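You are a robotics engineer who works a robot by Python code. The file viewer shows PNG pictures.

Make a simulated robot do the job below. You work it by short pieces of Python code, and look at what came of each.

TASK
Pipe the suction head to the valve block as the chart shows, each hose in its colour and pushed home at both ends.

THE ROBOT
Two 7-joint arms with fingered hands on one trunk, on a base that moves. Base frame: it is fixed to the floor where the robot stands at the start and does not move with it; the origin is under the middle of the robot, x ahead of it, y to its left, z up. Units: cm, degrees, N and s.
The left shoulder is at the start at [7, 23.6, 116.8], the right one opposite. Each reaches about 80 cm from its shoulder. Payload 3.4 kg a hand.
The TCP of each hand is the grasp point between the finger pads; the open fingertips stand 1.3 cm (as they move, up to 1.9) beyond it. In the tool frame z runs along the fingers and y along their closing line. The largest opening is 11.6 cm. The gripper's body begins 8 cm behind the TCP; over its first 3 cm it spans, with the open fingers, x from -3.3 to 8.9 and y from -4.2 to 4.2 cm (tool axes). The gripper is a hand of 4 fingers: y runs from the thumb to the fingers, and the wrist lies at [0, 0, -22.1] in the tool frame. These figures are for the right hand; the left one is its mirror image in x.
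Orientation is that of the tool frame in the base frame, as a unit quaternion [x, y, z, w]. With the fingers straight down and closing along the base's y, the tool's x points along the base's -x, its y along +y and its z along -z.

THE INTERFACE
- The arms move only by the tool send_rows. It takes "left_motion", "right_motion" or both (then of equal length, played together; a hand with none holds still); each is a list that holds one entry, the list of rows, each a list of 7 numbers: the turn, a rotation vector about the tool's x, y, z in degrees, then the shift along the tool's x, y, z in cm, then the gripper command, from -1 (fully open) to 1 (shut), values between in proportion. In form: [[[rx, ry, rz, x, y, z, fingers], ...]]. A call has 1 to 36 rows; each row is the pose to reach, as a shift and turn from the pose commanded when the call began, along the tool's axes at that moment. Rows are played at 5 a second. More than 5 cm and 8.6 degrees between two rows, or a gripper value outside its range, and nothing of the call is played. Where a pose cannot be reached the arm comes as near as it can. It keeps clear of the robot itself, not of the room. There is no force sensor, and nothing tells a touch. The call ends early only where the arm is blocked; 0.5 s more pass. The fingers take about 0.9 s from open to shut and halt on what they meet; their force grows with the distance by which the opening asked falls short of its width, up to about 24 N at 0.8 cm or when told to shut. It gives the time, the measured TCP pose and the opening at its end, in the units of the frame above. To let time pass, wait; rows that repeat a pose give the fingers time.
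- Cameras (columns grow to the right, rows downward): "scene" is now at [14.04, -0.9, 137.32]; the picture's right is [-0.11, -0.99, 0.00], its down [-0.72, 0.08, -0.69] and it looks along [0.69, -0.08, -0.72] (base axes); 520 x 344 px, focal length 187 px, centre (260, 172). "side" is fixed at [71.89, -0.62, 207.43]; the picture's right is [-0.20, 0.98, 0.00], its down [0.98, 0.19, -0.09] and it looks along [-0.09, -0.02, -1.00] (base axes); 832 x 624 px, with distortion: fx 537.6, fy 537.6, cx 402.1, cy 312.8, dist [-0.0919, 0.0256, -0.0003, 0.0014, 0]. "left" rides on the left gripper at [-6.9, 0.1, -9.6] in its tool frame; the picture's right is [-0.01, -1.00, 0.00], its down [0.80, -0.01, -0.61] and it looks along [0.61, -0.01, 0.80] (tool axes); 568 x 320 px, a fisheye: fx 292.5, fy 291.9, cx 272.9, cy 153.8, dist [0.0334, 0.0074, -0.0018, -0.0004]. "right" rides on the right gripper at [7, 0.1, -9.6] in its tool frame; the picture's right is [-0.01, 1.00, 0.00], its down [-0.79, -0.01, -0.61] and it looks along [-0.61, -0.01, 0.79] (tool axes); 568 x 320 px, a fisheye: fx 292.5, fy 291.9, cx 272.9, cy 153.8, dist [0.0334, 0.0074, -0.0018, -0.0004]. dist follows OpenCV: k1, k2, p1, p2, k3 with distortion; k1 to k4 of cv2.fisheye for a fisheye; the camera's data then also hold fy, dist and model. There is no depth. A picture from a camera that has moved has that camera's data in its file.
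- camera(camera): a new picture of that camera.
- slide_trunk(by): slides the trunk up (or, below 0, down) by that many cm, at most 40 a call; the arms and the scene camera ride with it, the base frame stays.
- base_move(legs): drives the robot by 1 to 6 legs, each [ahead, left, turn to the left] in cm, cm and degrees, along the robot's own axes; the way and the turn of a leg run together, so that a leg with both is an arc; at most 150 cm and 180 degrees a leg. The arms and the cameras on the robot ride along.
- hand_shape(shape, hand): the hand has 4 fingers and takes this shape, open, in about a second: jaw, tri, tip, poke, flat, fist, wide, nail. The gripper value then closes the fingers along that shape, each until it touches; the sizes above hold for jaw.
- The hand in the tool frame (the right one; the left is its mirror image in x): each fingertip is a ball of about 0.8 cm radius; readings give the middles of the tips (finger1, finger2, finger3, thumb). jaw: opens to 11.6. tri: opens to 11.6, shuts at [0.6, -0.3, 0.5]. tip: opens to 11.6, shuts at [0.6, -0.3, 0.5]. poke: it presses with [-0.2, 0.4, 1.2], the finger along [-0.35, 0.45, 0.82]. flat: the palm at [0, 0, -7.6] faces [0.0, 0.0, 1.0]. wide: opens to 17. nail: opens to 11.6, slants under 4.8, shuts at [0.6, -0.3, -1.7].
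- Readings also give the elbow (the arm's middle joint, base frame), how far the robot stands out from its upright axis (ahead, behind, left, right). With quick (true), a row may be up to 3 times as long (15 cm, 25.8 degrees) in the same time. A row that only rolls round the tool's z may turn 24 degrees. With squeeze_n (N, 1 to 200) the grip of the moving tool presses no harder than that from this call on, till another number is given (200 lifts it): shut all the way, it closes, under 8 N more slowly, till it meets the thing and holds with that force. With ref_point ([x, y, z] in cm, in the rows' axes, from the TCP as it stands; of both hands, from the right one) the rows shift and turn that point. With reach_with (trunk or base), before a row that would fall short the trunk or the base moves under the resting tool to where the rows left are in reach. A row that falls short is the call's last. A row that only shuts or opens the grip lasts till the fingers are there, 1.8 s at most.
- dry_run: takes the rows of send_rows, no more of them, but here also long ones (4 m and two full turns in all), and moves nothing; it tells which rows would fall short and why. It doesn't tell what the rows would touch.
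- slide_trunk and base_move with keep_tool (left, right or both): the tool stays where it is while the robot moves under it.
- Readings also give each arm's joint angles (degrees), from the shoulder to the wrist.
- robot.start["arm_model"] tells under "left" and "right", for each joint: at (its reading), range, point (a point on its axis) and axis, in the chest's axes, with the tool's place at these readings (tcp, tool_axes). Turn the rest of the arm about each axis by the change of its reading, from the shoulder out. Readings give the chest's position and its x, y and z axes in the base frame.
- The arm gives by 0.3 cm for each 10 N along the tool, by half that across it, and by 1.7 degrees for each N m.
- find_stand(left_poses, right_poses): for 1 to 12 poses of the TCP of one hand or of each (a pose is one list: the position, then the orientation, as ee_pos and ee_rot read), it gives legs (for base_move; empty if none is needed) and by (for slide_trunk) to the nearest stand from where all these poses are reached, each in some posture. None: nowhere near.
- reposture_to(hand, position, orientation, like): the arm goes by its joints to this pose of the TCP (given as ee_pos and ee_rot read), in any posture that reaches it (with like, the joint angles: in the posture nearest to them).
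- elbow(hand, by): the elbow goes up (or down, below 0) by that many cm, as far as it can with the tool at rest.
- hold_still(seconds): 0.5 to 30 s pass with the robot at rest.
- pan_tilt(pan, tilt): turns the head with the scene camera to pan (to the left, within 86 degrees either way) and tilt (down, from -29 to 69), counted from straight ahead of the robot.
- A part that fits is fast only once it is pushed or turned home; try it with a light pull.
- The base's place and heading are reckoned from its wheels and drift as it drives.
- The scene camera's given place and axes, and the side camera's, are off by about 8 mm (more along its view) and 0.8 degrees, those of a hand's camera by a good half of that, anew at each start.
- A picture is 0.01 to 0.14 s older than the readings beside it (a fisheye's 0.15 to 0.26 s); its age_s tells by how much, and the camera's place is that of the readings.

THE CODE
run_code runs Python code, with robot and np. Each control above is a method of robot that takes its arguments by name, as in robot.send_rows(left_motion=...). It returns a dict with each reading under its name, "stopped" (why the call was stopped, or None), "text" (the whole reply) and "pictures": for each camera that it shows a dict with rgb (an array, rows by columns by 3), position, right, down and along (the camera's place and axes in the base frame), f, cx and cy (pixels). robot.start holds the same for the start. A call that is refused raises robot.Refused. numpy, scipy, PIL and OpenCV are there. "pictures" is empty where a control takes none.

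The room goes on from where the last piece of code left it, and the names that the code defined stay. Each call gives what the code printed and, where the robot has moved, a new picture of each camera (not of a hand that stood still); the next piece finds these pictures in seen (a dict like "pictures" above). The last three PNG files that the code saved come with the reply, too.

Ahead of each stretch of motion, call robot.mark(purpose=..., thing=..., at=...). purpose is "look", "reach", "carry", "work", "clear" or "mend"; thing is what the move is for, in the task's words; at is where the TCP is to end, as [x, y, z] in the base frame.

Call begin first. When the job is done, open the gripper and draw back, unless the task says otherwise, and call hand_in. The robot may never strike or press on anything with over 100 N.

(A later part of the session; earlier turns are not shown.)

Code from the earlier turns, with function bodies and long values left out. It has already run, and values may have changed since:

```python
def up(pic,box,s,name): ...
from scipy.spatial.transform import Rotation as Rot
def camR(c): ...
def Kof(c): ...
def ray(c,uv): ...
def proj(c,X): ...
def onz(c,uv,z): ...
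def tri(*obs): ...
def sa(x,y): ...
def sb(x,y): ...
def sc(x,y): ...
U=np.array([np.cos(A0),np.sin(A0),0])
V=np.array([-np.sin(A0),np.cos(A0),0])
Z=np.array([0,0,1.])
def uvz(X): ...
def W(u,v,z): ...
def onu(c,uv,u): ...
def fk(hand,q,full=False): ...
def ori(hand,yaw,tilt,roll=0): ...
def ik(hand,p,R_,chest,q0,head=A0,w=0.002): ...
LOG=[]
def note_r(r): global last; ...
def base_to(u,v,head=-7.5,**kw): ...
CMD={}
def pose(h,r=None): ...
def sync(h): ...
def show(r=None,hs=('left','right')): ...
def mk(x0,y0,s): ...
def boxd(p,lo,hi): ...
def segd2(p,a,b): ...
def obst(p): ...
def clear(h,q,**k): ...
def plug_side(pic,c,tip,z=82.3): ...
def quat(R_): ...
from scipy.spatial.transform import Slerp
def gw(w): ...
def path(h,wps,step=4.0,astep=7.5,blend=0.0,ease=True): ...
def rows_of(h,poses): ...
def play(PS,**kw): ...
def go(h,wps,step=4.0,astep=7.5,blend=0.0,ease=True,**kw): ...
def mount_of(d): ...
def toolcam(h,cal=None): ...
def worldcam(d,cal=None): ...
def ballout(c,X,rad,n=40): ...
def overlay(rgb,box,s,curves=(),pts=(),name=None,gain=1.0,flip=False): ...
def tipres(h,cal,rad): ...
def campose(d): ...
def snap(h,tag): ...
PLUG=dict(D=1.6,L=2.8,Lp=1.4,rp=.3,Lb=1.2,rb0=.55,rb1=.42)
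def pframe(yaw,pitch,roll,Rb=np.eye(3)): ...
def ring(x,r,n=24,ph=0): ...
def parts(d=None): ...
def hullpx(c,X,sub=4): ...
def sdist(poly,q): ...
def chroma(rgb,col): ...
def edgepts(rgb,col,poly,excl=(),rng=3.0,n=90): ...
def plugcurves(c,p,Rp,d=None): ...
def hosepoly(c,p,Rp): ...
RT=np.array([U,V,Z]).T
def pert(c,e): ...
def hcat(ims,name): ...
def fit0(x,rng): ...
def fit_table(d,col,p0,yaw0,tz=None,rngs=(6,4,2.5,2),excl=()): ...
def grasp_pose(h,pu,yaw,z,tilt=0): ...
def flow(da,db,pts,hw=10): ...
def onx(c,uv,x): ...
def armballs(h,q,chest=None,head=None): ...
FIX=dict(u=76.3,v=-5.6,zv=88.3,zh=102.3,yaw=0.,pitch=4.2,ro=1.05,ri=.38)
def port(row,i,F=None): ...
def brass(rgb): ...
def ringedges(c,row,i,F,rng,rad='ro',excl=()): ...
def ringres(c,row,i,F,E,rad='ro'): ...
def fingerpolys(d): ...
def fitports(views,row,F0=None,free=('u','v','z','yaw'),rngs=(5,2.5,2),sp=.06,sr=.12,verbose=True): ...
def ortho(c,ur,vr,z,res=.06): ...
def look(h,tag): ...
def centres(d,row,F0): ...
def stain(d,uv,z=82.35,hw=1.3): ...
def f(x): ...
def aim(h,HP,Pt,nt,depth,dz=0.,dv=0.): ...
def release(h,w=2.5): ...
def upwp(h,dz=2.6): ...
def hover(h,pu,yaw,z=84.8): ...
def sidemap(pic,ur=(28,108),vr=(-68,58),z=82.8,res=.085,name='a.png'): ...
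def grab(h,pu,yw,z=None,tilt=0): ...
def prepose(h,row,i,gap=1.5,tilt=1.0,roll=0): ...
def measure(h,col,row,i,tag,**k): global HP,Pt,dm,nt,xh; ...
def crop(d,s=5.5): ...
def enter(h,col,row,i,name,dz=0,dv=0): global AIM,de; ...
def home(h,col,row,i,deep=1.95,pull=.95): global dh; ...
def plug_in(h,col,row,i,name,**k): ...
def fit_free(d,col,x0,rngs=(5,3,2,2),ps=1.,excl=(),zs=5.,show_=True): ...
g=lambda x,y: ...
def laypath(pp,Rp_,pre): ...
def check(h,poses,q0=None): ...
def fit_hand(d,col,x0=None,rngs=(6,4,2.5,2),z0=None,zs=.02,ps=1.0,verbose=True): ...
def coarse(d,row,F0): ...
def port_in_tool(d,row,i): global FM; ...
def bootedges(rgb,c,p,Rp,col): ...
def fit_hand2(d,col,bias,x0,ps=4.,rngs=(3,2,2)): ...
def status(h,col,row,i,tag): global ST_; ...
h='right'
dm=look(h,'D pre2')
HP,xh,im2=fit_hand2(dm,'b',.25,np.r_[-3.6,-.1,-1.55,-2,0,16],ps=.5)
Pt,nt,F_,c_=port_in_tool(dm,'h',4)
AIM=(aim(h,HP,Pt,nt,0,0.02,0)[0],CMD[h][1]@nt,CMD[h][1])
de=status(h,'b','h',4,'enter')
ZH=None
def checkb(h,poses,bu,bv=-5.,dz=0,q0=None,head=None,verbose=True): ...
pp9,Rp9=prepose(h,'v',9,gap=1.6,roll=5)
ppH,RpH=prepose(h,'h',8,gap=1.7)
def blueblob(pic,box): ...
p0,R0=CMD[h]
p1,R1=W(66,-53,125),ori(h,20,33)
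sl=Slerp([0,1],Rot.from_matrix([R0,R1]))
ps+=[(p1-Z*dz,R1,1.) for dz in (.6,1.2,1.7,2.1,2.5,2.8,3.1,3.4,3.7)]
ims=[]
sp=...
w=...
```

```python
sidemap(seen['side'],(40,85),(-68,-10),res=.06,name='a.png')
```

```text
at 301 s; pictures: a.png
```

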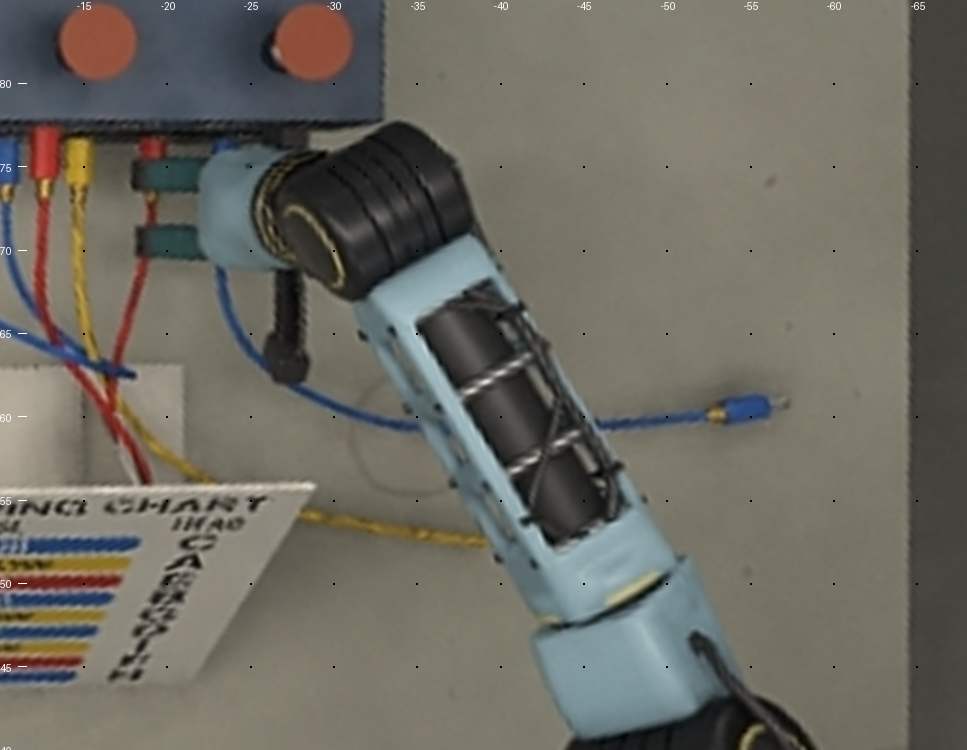

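```python
pu=(60.3,-56.2);yw=-82;hv=hover(h,pu,yw)
robot.mark(purpose='clear',thing='blue hose 9 at valve 9',at=upwp(h,3)[0].tolist())
release(h)
w=[upwp(h,3.2),(W(68.5,-28,93.5),ori(h,-8,0),gw(2.6)),(W(64,-42,92),ori(h,-55,0),gw(2.6)),(hv[0]+Z*2.5+V*1.5,hv[1],hv[2],3.5),(hv[0],hv[1],hv[2],2.5)]
check(h,path(h,w,blend=.8))
robot.mark(purpose='reach',thing='blue hose 9, free plug',at=hv[0].tolist())
go(h,w,blend=.8)
d9=look(h,'h9b hover');show(hs=[h])
pu,yw,im=fit_table(d9,'b',pu,yw,tz=82.47,rngs=(10,8,6,4,2.5,2))
hcat([im],'a.png')
```

```text
n 16 ikerr 0.0 worst [((-1.3, 'valve', 'pin'), [72.2, -22.4, 87.9]), ((-1.0, 'valve', 'pin'), [71.8, -22.6, 89.5])] qend [ 20.  59. -33.  76.  63. -75.  -4.] elbow [ 30.72 -51.76 116.1 ]
t 306.0 stopped None base [15.91, -7.31, -7.8] chest [ 16.81  -5.37 129.7 ]
right uvz [ 59.86 -52.66  84.94] err [ 0.07 -0.12  0.14] [-0.25  0.05  0.39] w 2.53 elbow [ 30.4  -52.06 116.32] q [20.0, 60.0, -33.4, 76.9, 63.9, -74.7, -4.4]
   tips [[1.89, 2.09, -1.62], [-1.85, 2.05, -1.66], [-1.9, -2.13, -1.74], [1.97, -2.11, -1.74]]
plug [ 60.29 -56.33  83.18] yaw -81.0 roll 16.5 n 72 rms 0.25
at 306 s; pictures: scene, right, side, a.png
```

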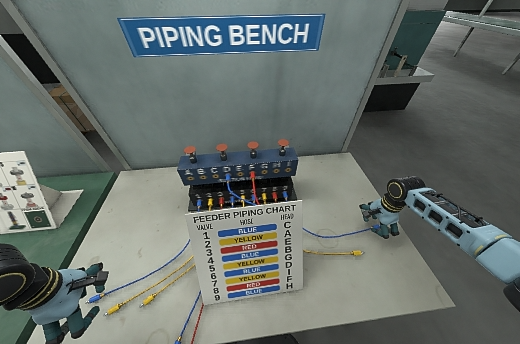

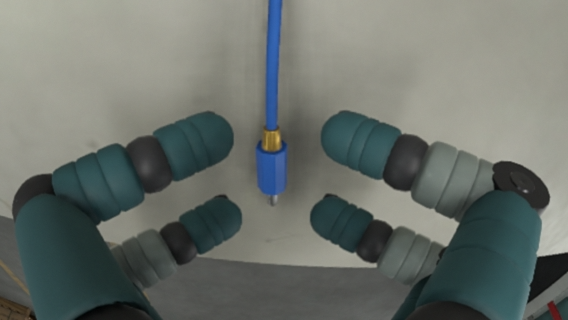

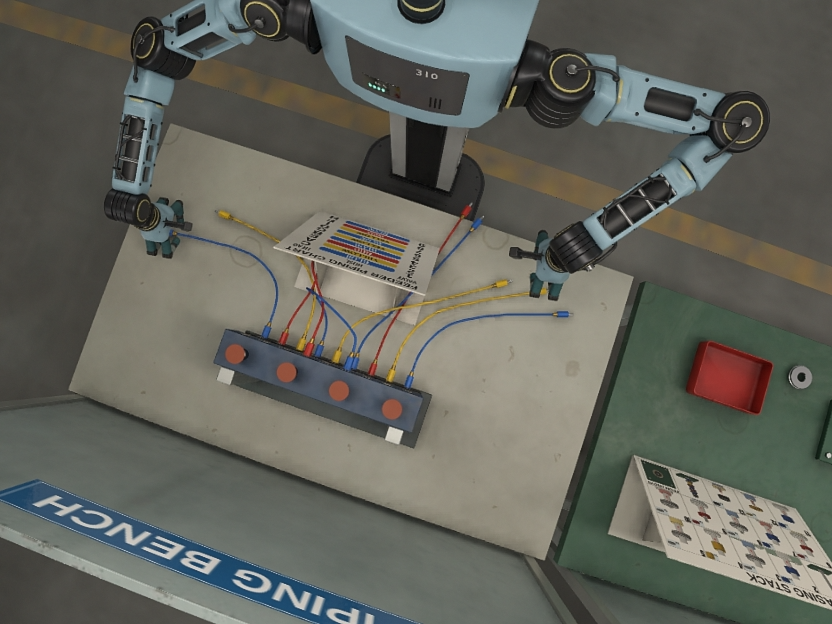

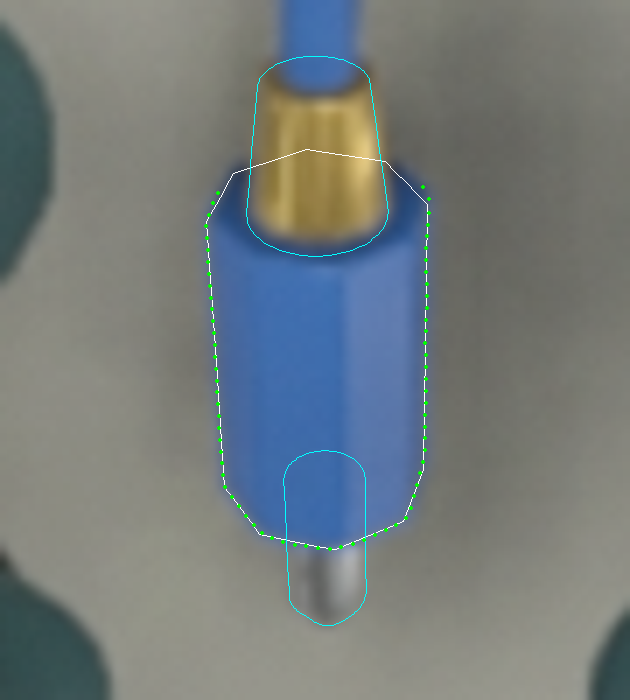

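```python
p,R_=grab(h,pu,yw)
robot.mark(purpose='carry',thing='blue hose 9 to head port H',at=ppH.tolist())
car=[(p+Z*2.4,R_,1.,.9),(W(62,-49,91),ori(h,-72,0),1.,3.5),(W(67,-40,99),ori(h,-38,0),1.,3.5),(W(69.3,-30,103),ori(h,-10,1),1.,3.5),(ppH+Z*1.5-V*4,RpH,1.,3),(ppH,RpH,1.,1.5)]
check(h,path(h,car,blend=.8))
go(h,car,blend=.8)
measure(h,'b','h',8,'H pre')
for b in (.3,.45): H2,x2,im2=fit_hand2(dm,'b',b,xh,ps=.5)
hcat([im2],'b.png')
```

```text
shut: err [0.02 0.02 0.04] tips [[1.98, 0.9, -1.7], [-1.89, 1.47, -1.7], [-1.91, -1.58, -1.7], [1.95, -0.82, -1.72]]
n 20 ikerr 0.0 worst [((1.1, 'chart', 'cam'), [69.4, -18.3, 100.3]), ((1.2, 'chart', 'cam'), [69.4, -19.0, 100.6])] qend [  57.   23.  -55.   82.   56. -103.  -45.] elbow [ 46.13 -37.74 116.98]
t 314.2 stopped None base [15.91, -7.31, -7.8] chest [ 16.9   -5.26 129.78]
right uvz [ 69.28 -18.4  100.4 ] err [-0.08 -0.09  0.08] [-0.02 -0.38  0.19] w 0.18 elbow [ 45.96 -38.15 117.02] q [57.1, 24.1, -55.4, 83.6, 56.2, -102.6, -44.3]
   tips [[1.98, 0.9, -1.7], [-1.92, 1.26, -1.81], [-1.88, -1.31, -1.81], [1.85, -0.73, -1.77]]
in hand [-3.45 -0.02 -1.99 -0.88  0.35  9.22  0.16] n 60 rms 0.37 tip [-4.89 -0.04 -2.  ]
{'u': (np.float64(76.13), np.float64(0.04)), 'v': (np.float64(-5.848), np.float64(0.029)), 'zh': (np.float64(102.438), np.float64(0.06)), 'ro': (np.float64(0.974), np.float64(0.004))} [(0, 3, 12), (0, 7, 15), (0, 8, 35), (0, 9, 15)] rms 0.40
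[[-0.    0.   -0.    0.01  0.03 -0.18]]
port in tool [-6.76 -0.   -1.88] [-1.   -0.01  0.02] port-tip (uvz) [ 1.87  0.03 -0.09]
H pre [-3.46 -0.02 -1.97 -0.99  0.15  9.24] n 60 rms 0.40 tip [-4.91 -0.05 -1.98] sd [0.05 0.   0.03 0.28 0.52 1.09]
H pre [-3.52 -0.02 -1.93 -1.04  0.18  8.95] n 60 rms 0.41 tip [-4.97 -0.05 -1.93] sd [0.05 0.   0.03 0.28 0.53 1.09]
at 314 s; pictures: scene, right, side, a.png, b.png
```

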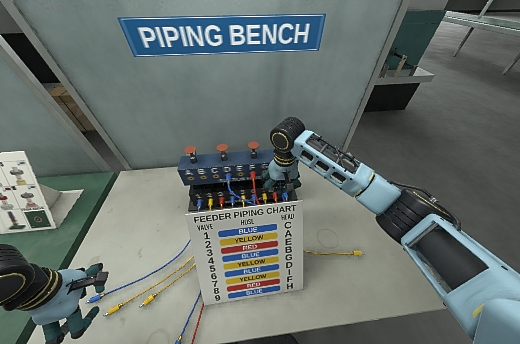

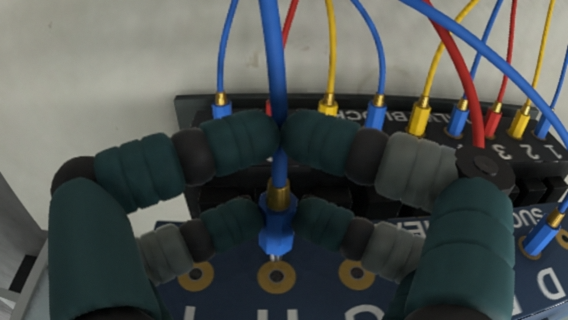

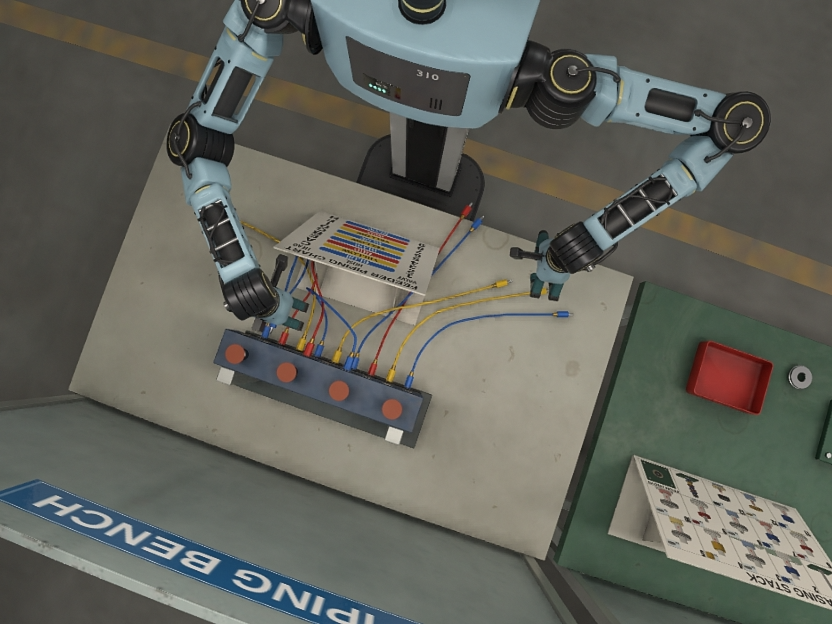

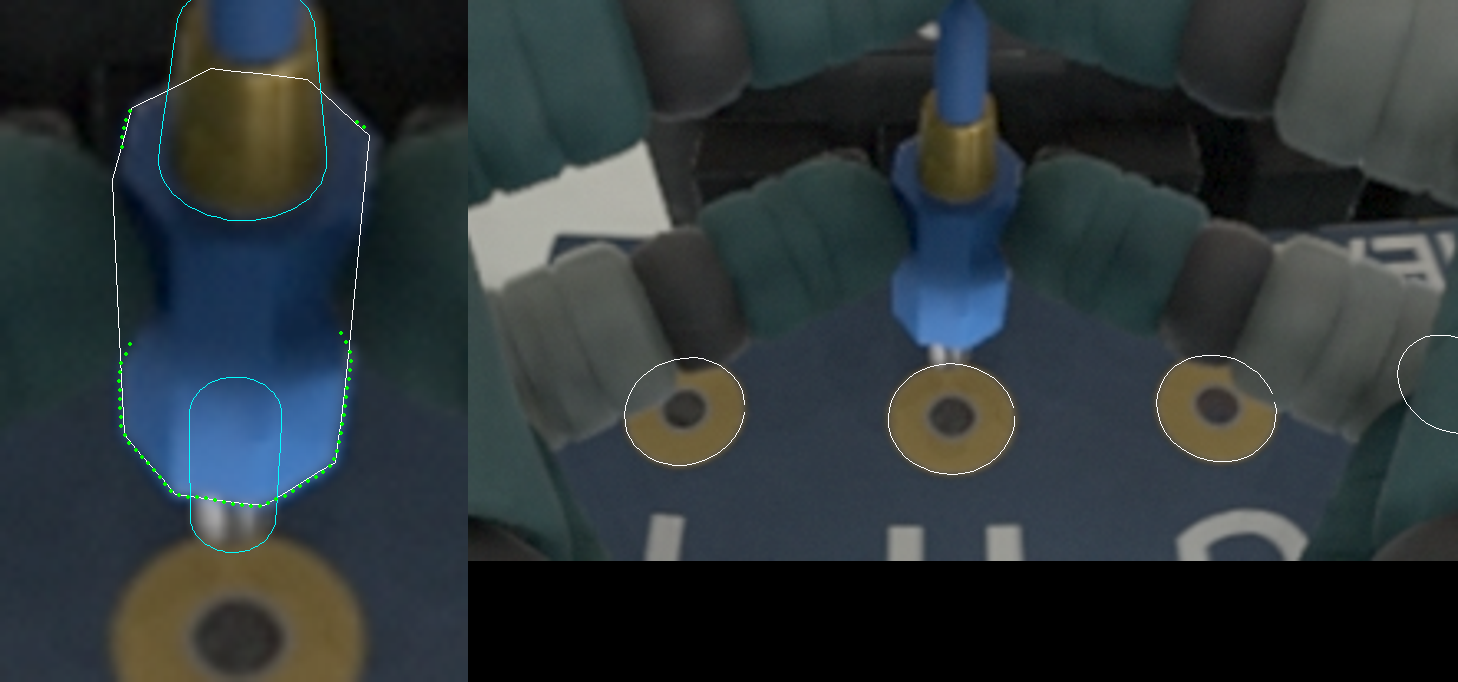

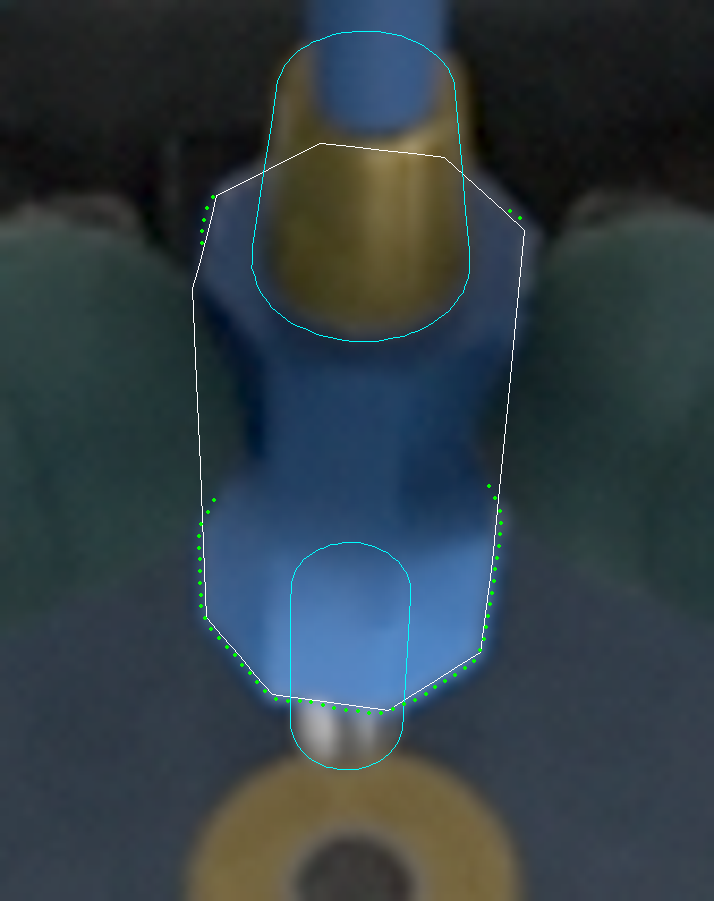

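```python
D_={d['tag']:d for d in LOG};print([d['tag'] for d in LOG][-40:])
L=[d for d in LOG if d['h']=='right' and d['tag'] in('v9 pre','D pre','D pre2','H pre')]
hcat([overlay(d['pic']['rgb'],(250,165,304,275),7,gain=2.) for d in L],'a.png');print([d['tag'] for d in L])
```

```text
['hover bR', 'shut bR', 'pre v9', 'pre v6', 'enter', 'pressed', 'pulled', 'hover rR hose', 'hover rR', 'pre v8', 'enter', 'pressed', 'pulled', 'hover yB', 'pre v7', 'enter', 'pressed', 'pulled', 'hover 8', 'pre F', 'enter', 'pressed', 'pressed2', 'pulled', 'h6 hover', 'h6 mid', 'D pre', 'enter', 'D pre2', 'enter', 'pressed', 'pulled', 'h9 hover', 'h9 hang', 'v9 pre', 'enter', 'pressed', 'pulled', 'h9b hover', 'H pre']
['D pre', 'D pre2', 'v9 pre', 'H pre']
at 314 s; pictures: a.png
```

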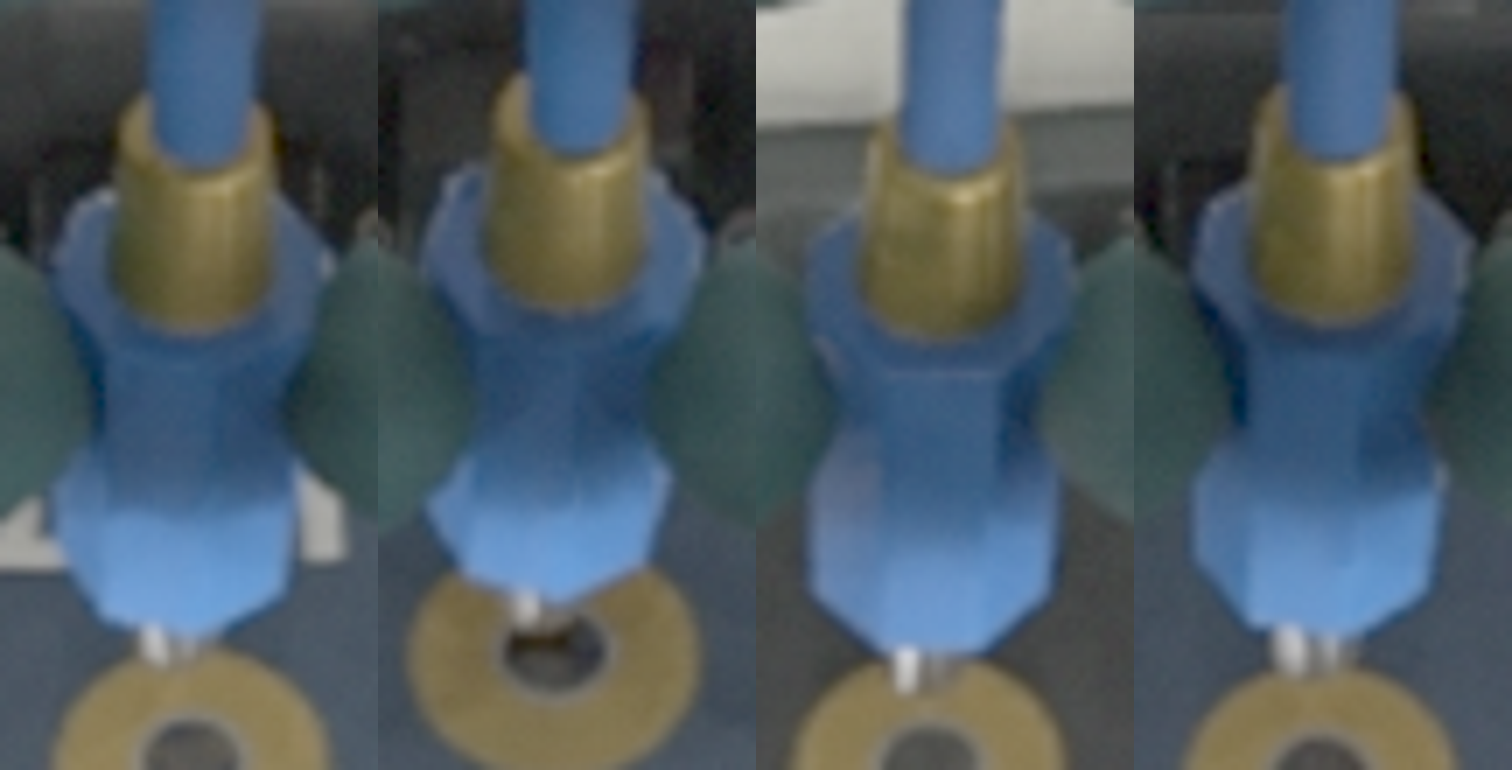

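```python
def enter2(h,col,row,i,name,z0,dz=.02,dv=0):
    global AIM,de,HP,xh,Pt,nt,dm,ZH
    ZH=z0;HP,xh,im=fit_hand(dm,col,x0=xh[:6],z0=z0,verbose=False)
    tip=HP[0]+HP[1][:,0]*PLUG['Lp'];gap=(Pt-tip)@nt
    AIM=(aim(h,HP,Pt,nt,0,dz+.04,dv)[0],CMD[h][1]@nt,CMD[h][1])
    robot.mark(purpose='work',thing=name,at=(AIM[0]+AIM[1]*1.45).tolist())
    ds=[x for x in np.arange(-.3,-gap+.25,-.45)][::-1]
    play({h:[(AIM[0]+AIM[1]*s_,AIM[2],1.) for s_ in ds]})
    dm=look(h,'near');HP,xh,im=fit_hand(dm,col,x0=xh[:6],z0=z0,verbose=False)
    tc=toolcam(h);F,cs,E=fitports([dm],row,FM,free=('u','v','z'),rngs=(5,3,2),sp=.001,sr=.2,verbose=False)
    c=cs[0];Pt=tc['position']+camR(tc)@((port(row,i,F)-c['position'])@camR(c));tip=HP[0]+HP[1][:,0]*PLUG['Lp']
    e=uvz(CMD[h][1]@(Pt-tip));print('near: port-tip',e,[(k,len(x)) for j,k,x in E],'hand err',uvz(pose(h)[0]-CMD[h][0]),'fit',xh)
    if abs(e[1])>.3 or abs(e[2])>.3 or not .05<e[0]<.8: hcat([crop(dm)],'a.png');print('STOP');return False
    AIM=(aim(h,HP,Pt,nt,0,dz,dv)[0],CMD[h][1]@nt,CMD[h][1])
    play({h:[(AIM[0]+AIM[1]*s_,AIM[2],1.) for s_ in (-.15,.1,.4,.7)]})
    de=status(h,col,row,i,'enter');hcat([crop(dm),crop(de)],'a.png')
    return ST_['shift']<.16 and ST_['err'][0]>-.4
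ok=enter2(h,'b','h',8,'blue hose 9 into head port H',-1.88)
print(ok)
```

```text
near: port-tip [ 0.25  0.01 -0.05] [(8, 25)] hand err [0.01 0.02 0.03] fit [-3.58 -0.02 -1.9  -1.41  0.65  9.69  0.35]
enter front [-3.58 -0.   -1.9 ] yaw/pitch/roll/bias [-1.88  0.42 10.11  0.49] port [-4.48 -0.03 -1.85] gap 0.90 shift 0.02 [(4, 6), (8, 8)] err [-0.14 -0.03  0.04] tips [[-1.92, 1.26, -1.81], [-1.88, -1.31, -1.81]]
True
at 318 s; pictures: scene, right, side, a.png
```

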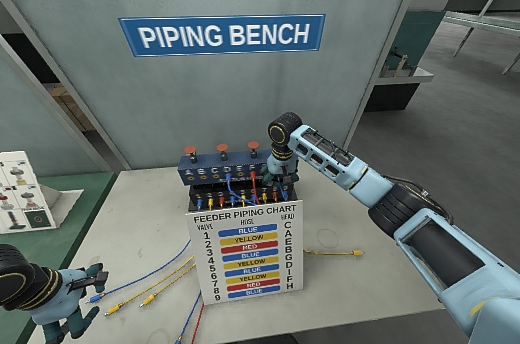

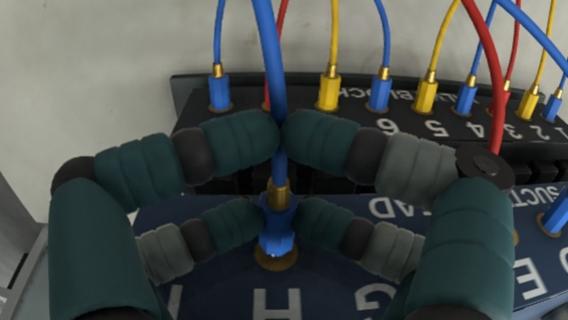

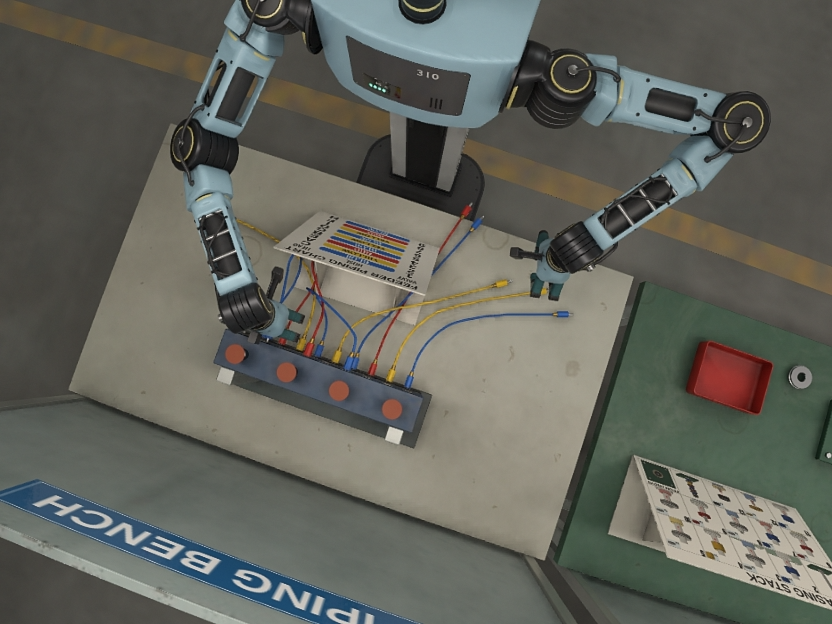

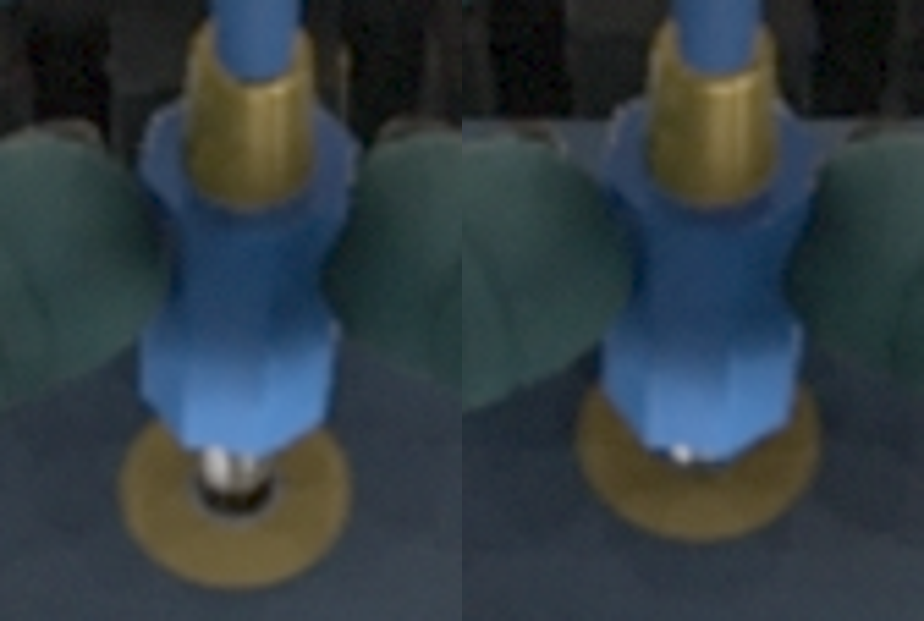

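```python
home(h,'b','h',8,deep=2.1,pull=1.0)
sidemap(robot.camera(camera='side')['pictures']['side'],(40,85),(-68,-10),res=.06,name='b.png')
```

```text
pressed err [-0.63  0.    0.28]
pulled front [-3.62 -0.02 -1.88] yaw/pitch/roll/bias [ 0.06  0.1  15.58  0.14] port [-3.54 -0.5  -2.05] gap -0.08 shift 0.04 [(4, 8)] err [ 0.14 -0.06  0.11] tips [[-1.91, 1.23, -1.73], [-1.93, -1.18, -1.79]]
at 321 s; pictures: scene, right, side, a.png, b.png
```

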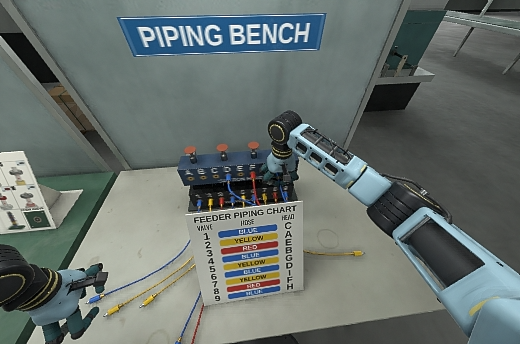

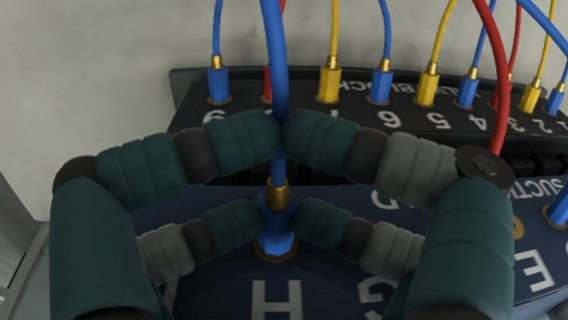

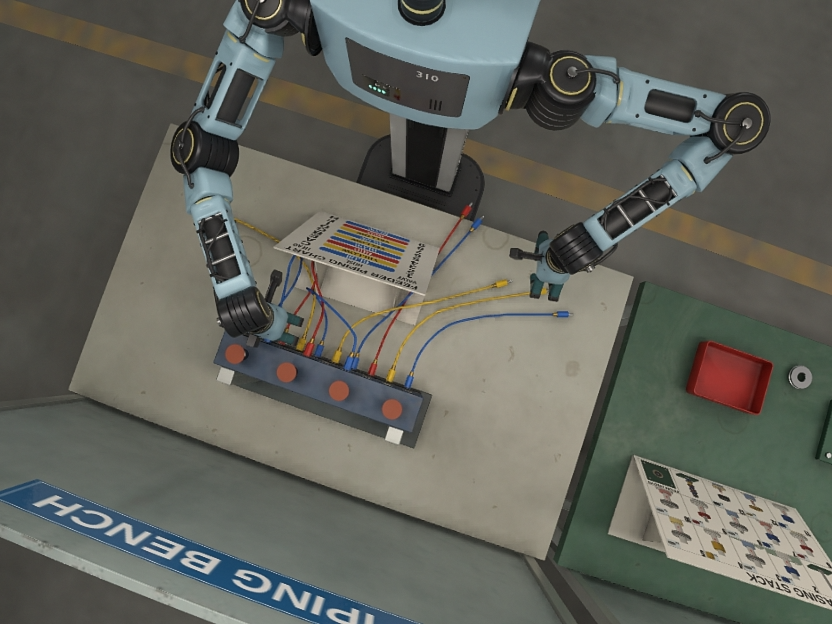

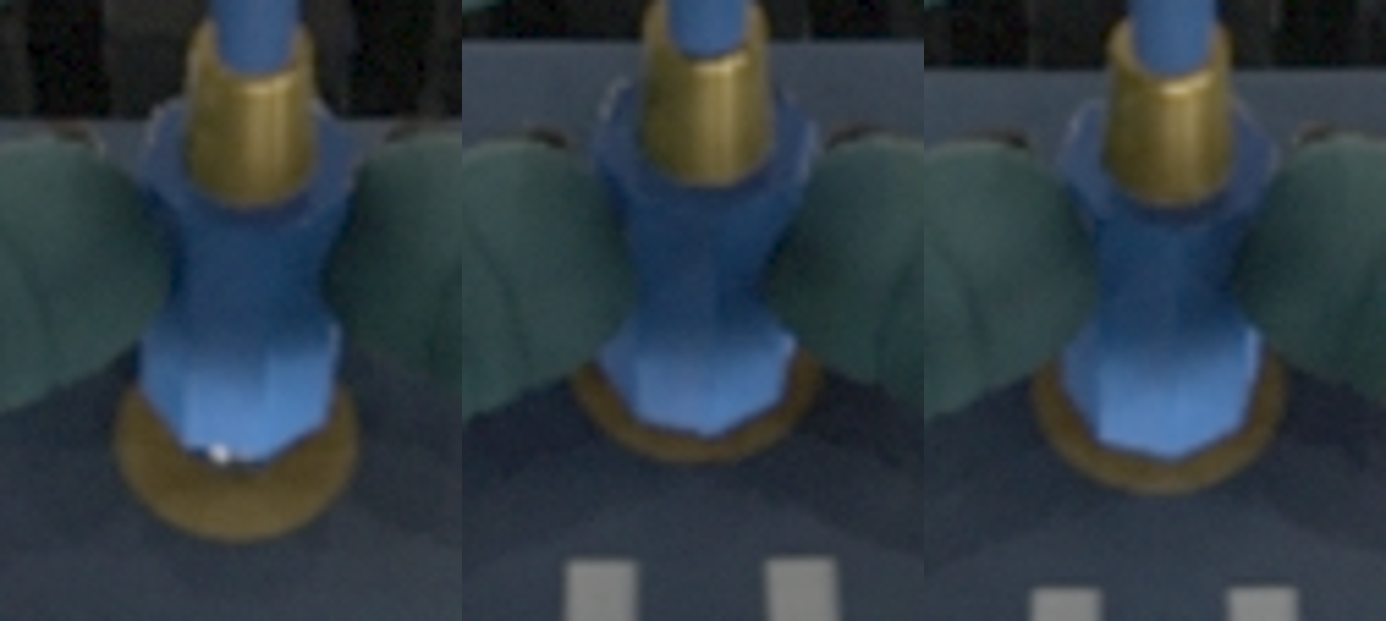

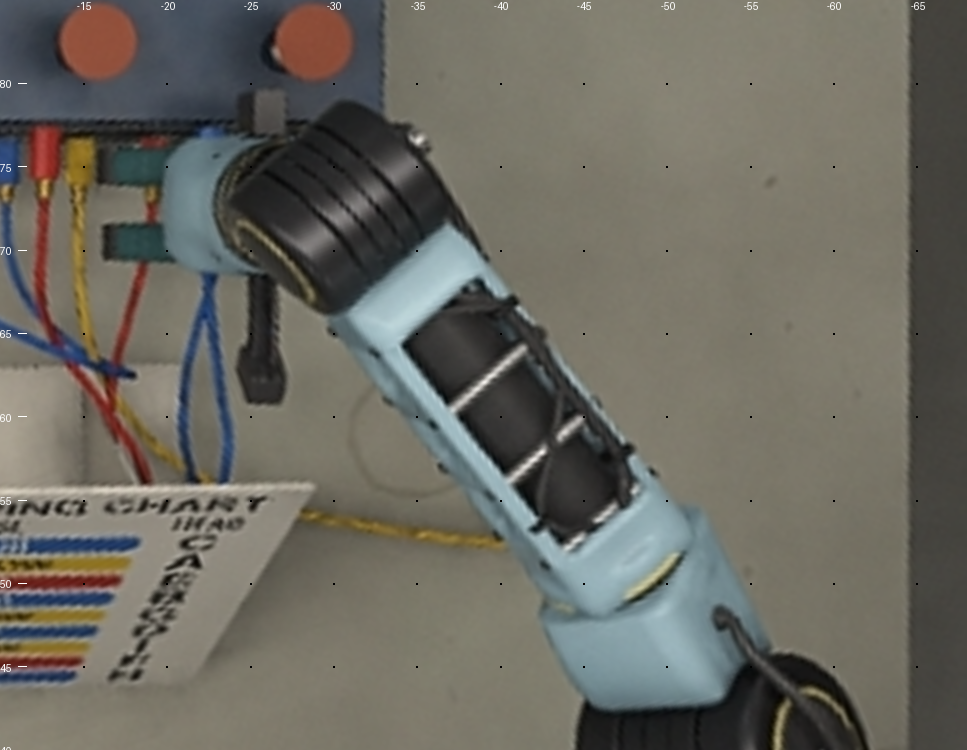

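```python
ZH=None
pu=(51.7,-44.4);yw=-94;hv=hover(h,pu,yw)
robot.mark(purpose='clear',thing='blue hose 9 at head port H',at=upwp(h,3)[0].tolist())
release(h)
w=[upwp(h,3.2),(W(69,-26,104.5),ori(h,-6,0),gw(2.6)),(W(63,-37,99),ori(h,-48,0),gw(2.6)),(W(55,-41,91),ori(h,-85,0),gw(2.6)),(hv[0]+Z*2.2,hv[1],hv[2],3.5),(hv[0],hv[1],hv[2],2.5)]
check(h,path(h,w,blend=.8))
robot.mark(purpose='reach',thing='yellow hose 7, free plug',at=hv[0].tolist())
go(h,w,blend=.8)
d7=look(h,'h7 hover');show(hs=[h])
pu,yw,im=fit_table(d7,'y',pu,yw,tz=82.47,rngs=(10,8,6,4,2.5,2))
hcat([im],'a.png')
```

```text
n 18 ikerr 0.0 worst [((-1.4, 'head', 'pin'), [72.2, -18.3, 101.1]), ((-1.0, 'head', 'pin'), [71.8, -18.4, 102.6])] qend [  3.  67. -33. 108.  57. -72.  35.] elbow [ 26.35 -53.32 117.65]
t 327.4 stopped None base [15.91, -7.31, -7.8] chest [ 16.7   -5.42 129.77]
right uvz [ 52.12 -40.78  84.89] err [ 0.16 -0.07  0.09] [-0.16 -0.17  0.38] w 2.59 elbow [ 27.38 -54.08 119.06] q [8.9, 69.7, -40.6, 109.2, 58.7, -69.8, 37.3]
   tips [[1.91, 2.11, -1.68], [-1.81, 2.01, -1.7], [-1.9, -2.18, -1.68], [1.92, -2.04, -1.81]]
plug [ 51.79 -44.33  83.24] yaw -94.6 roll 3.9 n 73 rms 0.32
at 327 s; pictures: scene, right, side, a.png
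```

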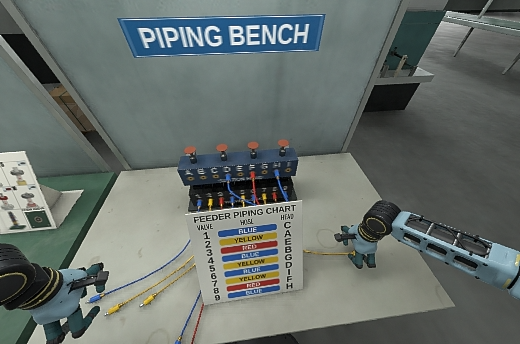

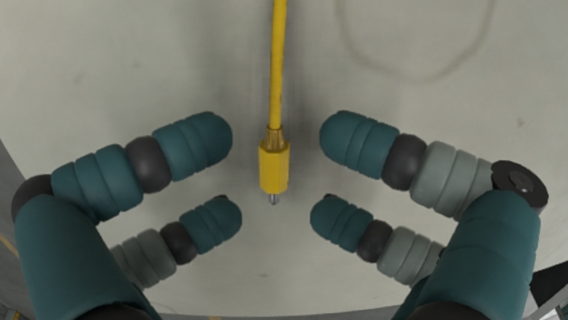

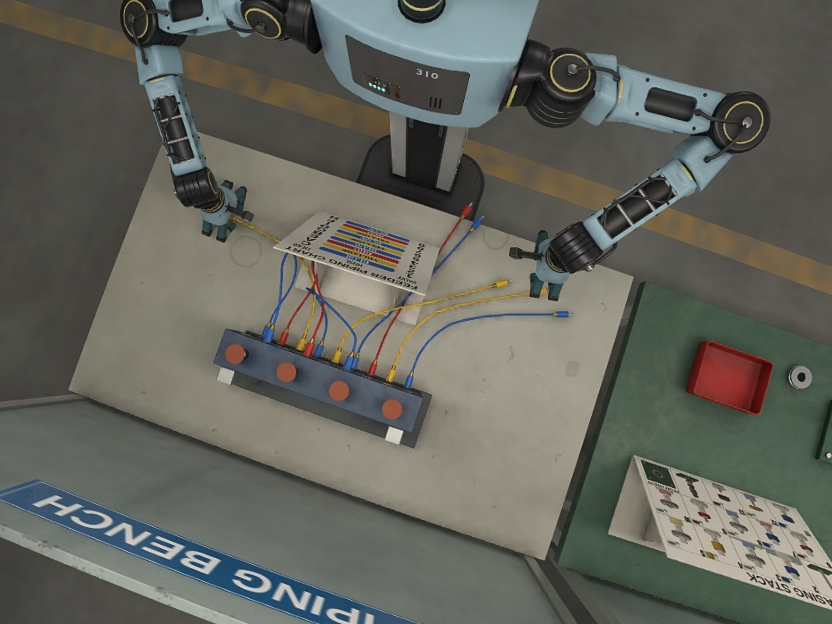

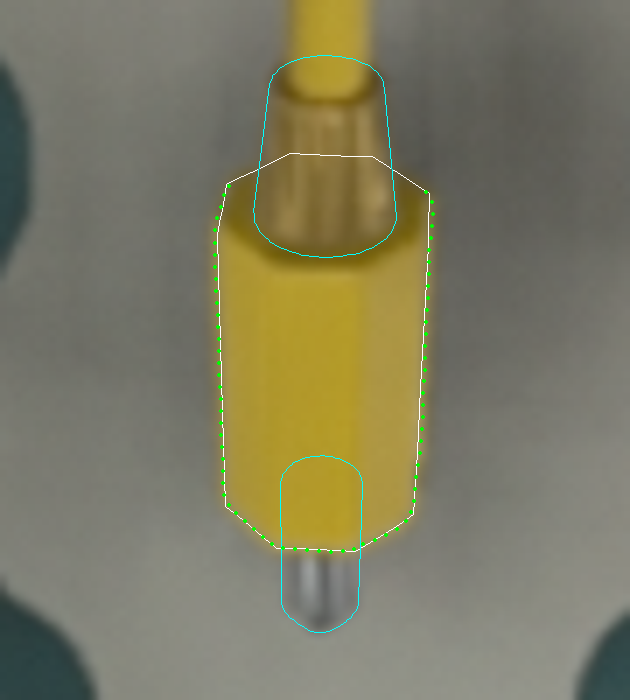

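```python
ppI,RpI=prepose(h,'h',9,gap=1.6,roll=5)
p,R_=grab(h,pu,yw)
robot.mark(purpose='carry',thing='yellow hose 7 to head port I',at=ppI.tolist())
car=[(p+Z*2.4,R_,1.,.9),(W(56,-40,89),ori(h,-82,0),1.,3.5),(W(64,-37,96.5),ori(h,-45,0),1.,3.5),(W(69.3,-30.5,101.5),ori(h,-10,1,2),1.,3.5),(ppI+Z*1.2-V*3,RpI,1.,3),(ppI,RpI,1.,1.5)]
check(h,path(h,car,blend=.8))
go(h,car,blend=.8)
measure(h,'y','h',9,'I pre')
for b in (.3,.45): H2,x2,im2=fit_hand2(dm,'y',b,xh,ps=.5)
L=[d for d in LOG if d['h']=='right' and d['tag'] in('v9 pre','pre v7','I pre','H pre')]
hcat([overlay(d['pic']['rgb'],(250,165,304,275),7,gain=1.6) for d in L],'b.png');print([d['tag'] for d in L])
```

```text
shut: err [ 0.04 -0.11  0.22] tips [[1.94, 0.93, -1.66], [-1.88, 1.47, -1.66], [-1.9, -1.49, -1.74], [1.87, -0.7, -1.71]]
n 20 ikerr 0.0 worst [((1.4, 'head', 'pin'), [69.4, -24.3, 101.1]), ((1.4, 'head', 'pin'), [69.4, -23.0, 100.6])] qend [ 56.  32. -54.  84.  63. -98. -49.] elbow [ 44.45 -41.6  117.5 ]
t 336.5 stopped None base [15.91, -7.31, -7.8] chest [ 17.01  -5.17 129.9 ]
right uvz [ 69.43 -22.38 100.41] err [-0.01 -0.04  0.08] [-0.21 -0.17  0.21] w 0.13 elbow [ 44.22 -41.67 117.21] q [55.0, 32.1, -52.3, 86.1, 61.9, -99.0, -49.1]
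   tips [[1.87, 0.78, -1.64], [-1.92, 1.3, -1.83], [-1.95, -1.3, -1.83], [1.87, -0.7, -1.71]]
in hand [-3.56 -0.07 -1.97 -1.44 -0.31  5.7   0.14] n 64 rms 0.39 tip [-5.01 -0.1  -1.96]
{'u': (np.float64(136.324), np.float64(237514.352)), 'v': (np.float64(-3.099), np.float64(10987.26)), 'zh': (np.float64(70.926), np.float64(124016.237)), 'ro': (np.float64(5.265), np.float64(16951.269))} [(0, 9, 32)] rms 0.29
[[-0.    0.   -0.   -0.01  0.   -0.01]]
port in tool [-66.14   0.36  31.01] [-1.   -0.    0.02] port-tip (uvz) [ 61.72   2.85 -31.73]
I pre [-3.64 -0.07 -1.91 -1.48 -0.15  4.28] n 62 rms 0.39 tip [-5.09 -0.11 -1.9 ] sd [0.05 0.01 0.03 0.33 0.48 1.21]
I pre [-3.7  -0.07 -1.86 -1.47 -0.09  4.39] n 63 rms 0.39 tip [-5.15 -0.1  -1.86] sd [0.04 0.01 0.03 0.32 0.46 1.18]
['pre v7', 'v9 pre', 'H pre', 'I pre']
at 336 s; pictures: scene, right, side, a.png, b.png
```

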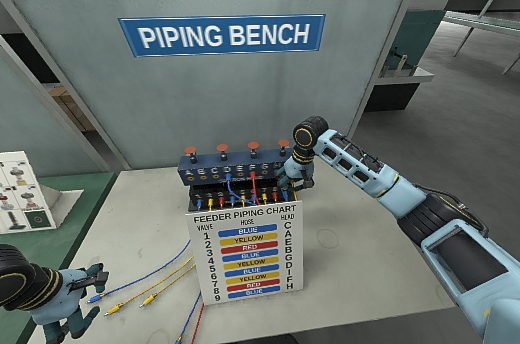

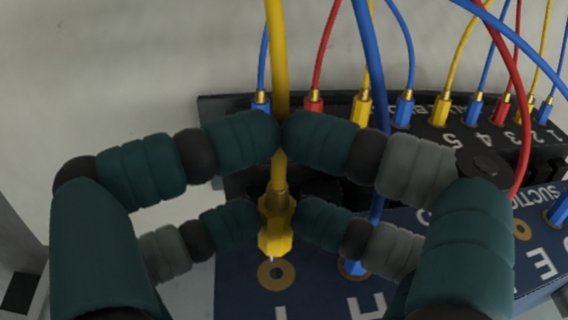

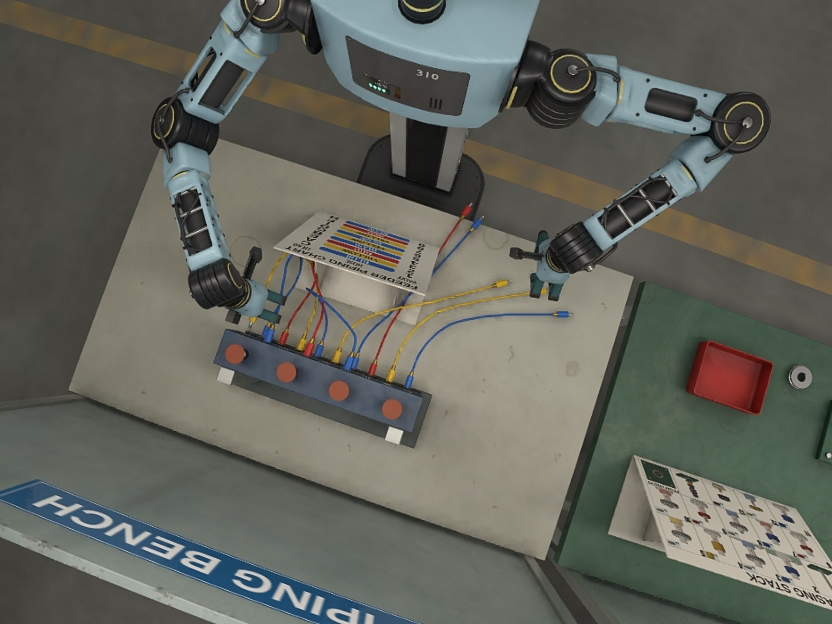

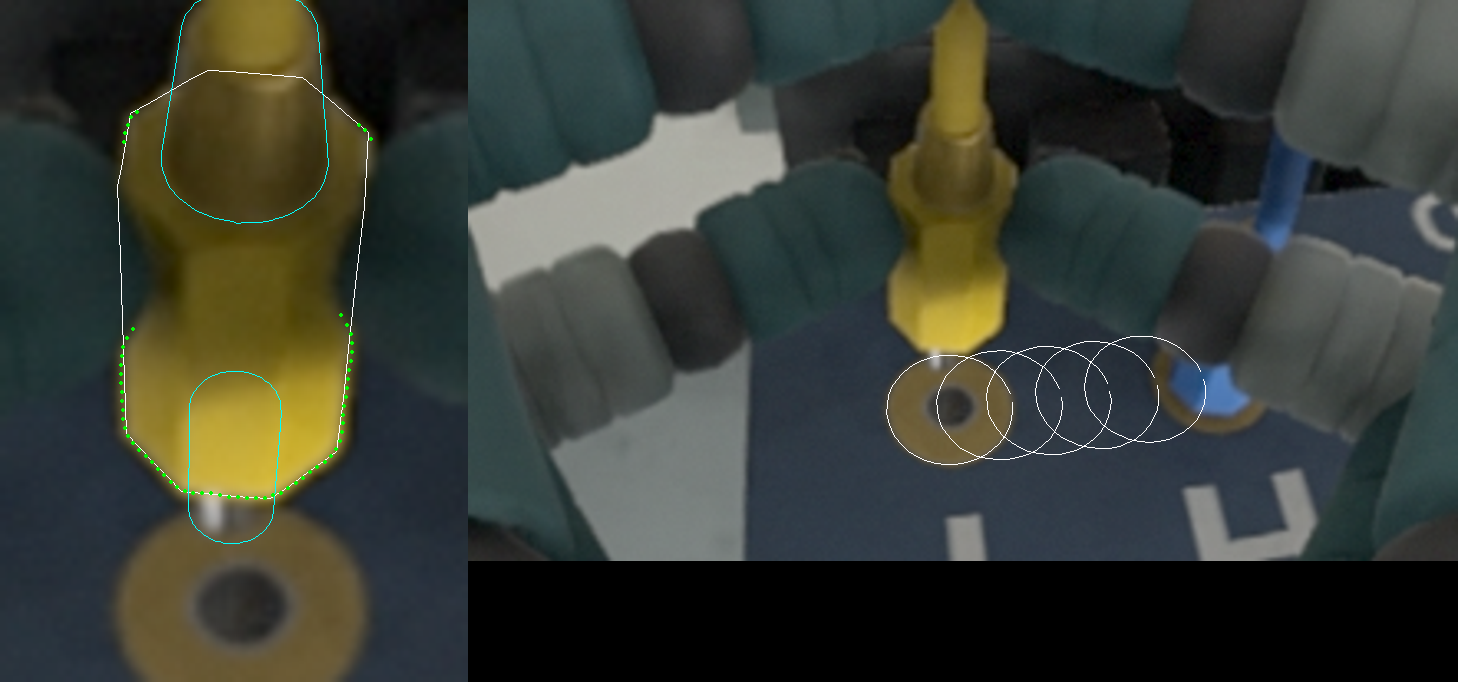

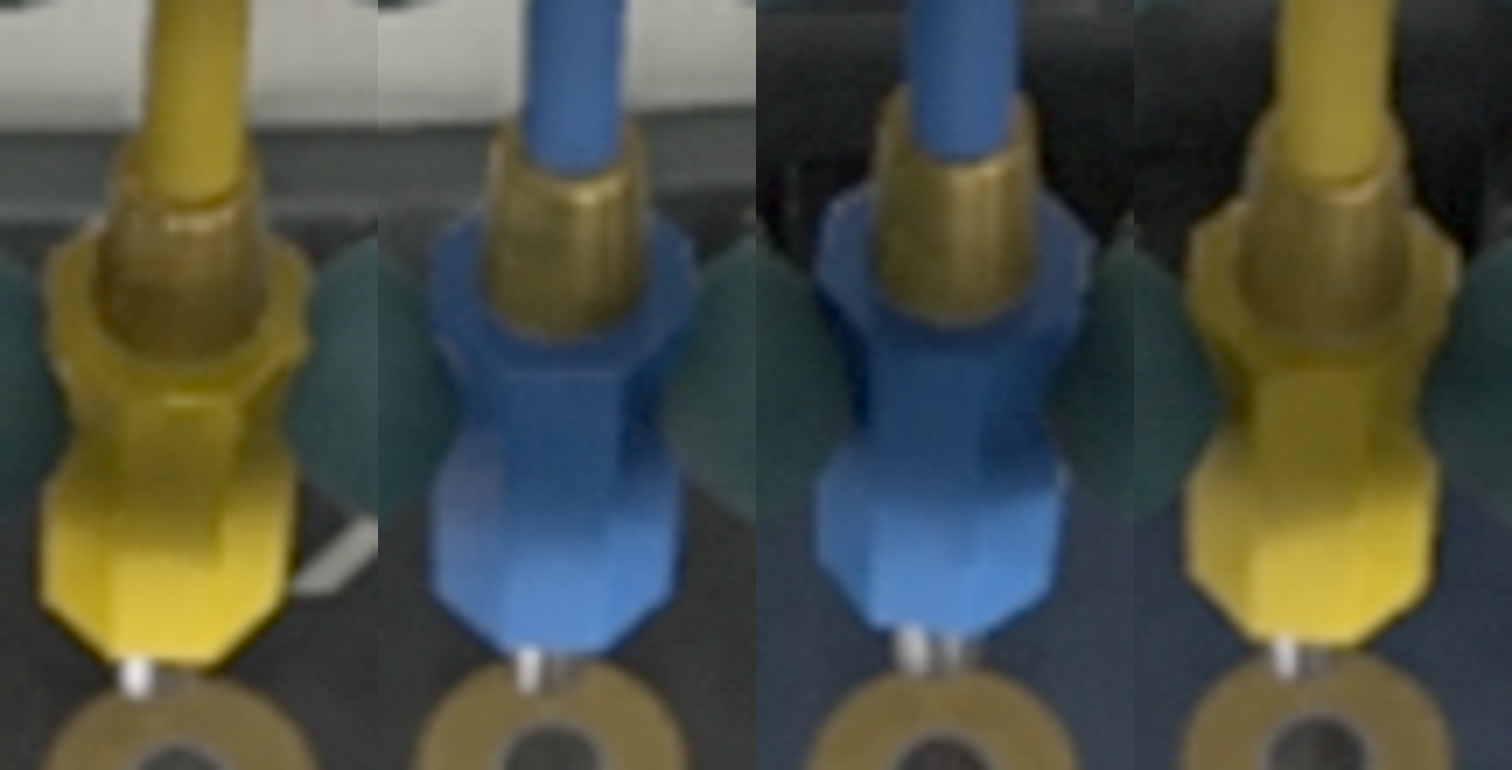

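```python
def port_in_tool(d,row,i,F0=None):
    global FM
    F0=dict(FIX if F0 is None else F0);F0['ro']=.977
    F,cs,E=fitports([d],row,F0,free=('u','v','z'),rngs=(6,4,3,2,2),sp=.001,sr=.25)
    c=cs[0];tc=toolcam(d['h']);X=(port(row,i,F)-c['position'])@camR(c);n=pframe(F['yaw'],0,0,RT)[:,0]@camR(c);FM=F
    return tc['position']+camR(tc)@X,camR(tc)@n,F,c
FIX.update(v=-5.85,zh=102.42)
Pt,nt,F,c=port_in_tool(dm,'h',9);tip=HP[0]+HP[1][:,0]*PLUG['Lp']
print(Pt,nt,uvz(CMD[h][1]@(Pt-tip)))
hcat([overlay(dm['pic']['rgb'],(200,200,400,320),6,[(proj(c,port('h',j,F)+ring(0,F['ro'],40)@RT.T),'white') for j in (8,9)],gain=1.5)],'a.png')
```

```text
{'u': (np.float64(76.244), np.float64(0.086)), 'v': (np.float64(-5.879), np.float64(0.067)), 'zh': (np.float64(102.297), np.float64(0.065))} [(0, 9, 32)] rms 0.29
[[-0.    0.   -0.   -0.01  0.   -0.01]]
[-6.73 -0.03 -1.73] [-1.   -0.    0.02] [ 1.73  0.08 -0.2 ]
at 336 s; pictures: a.png
```

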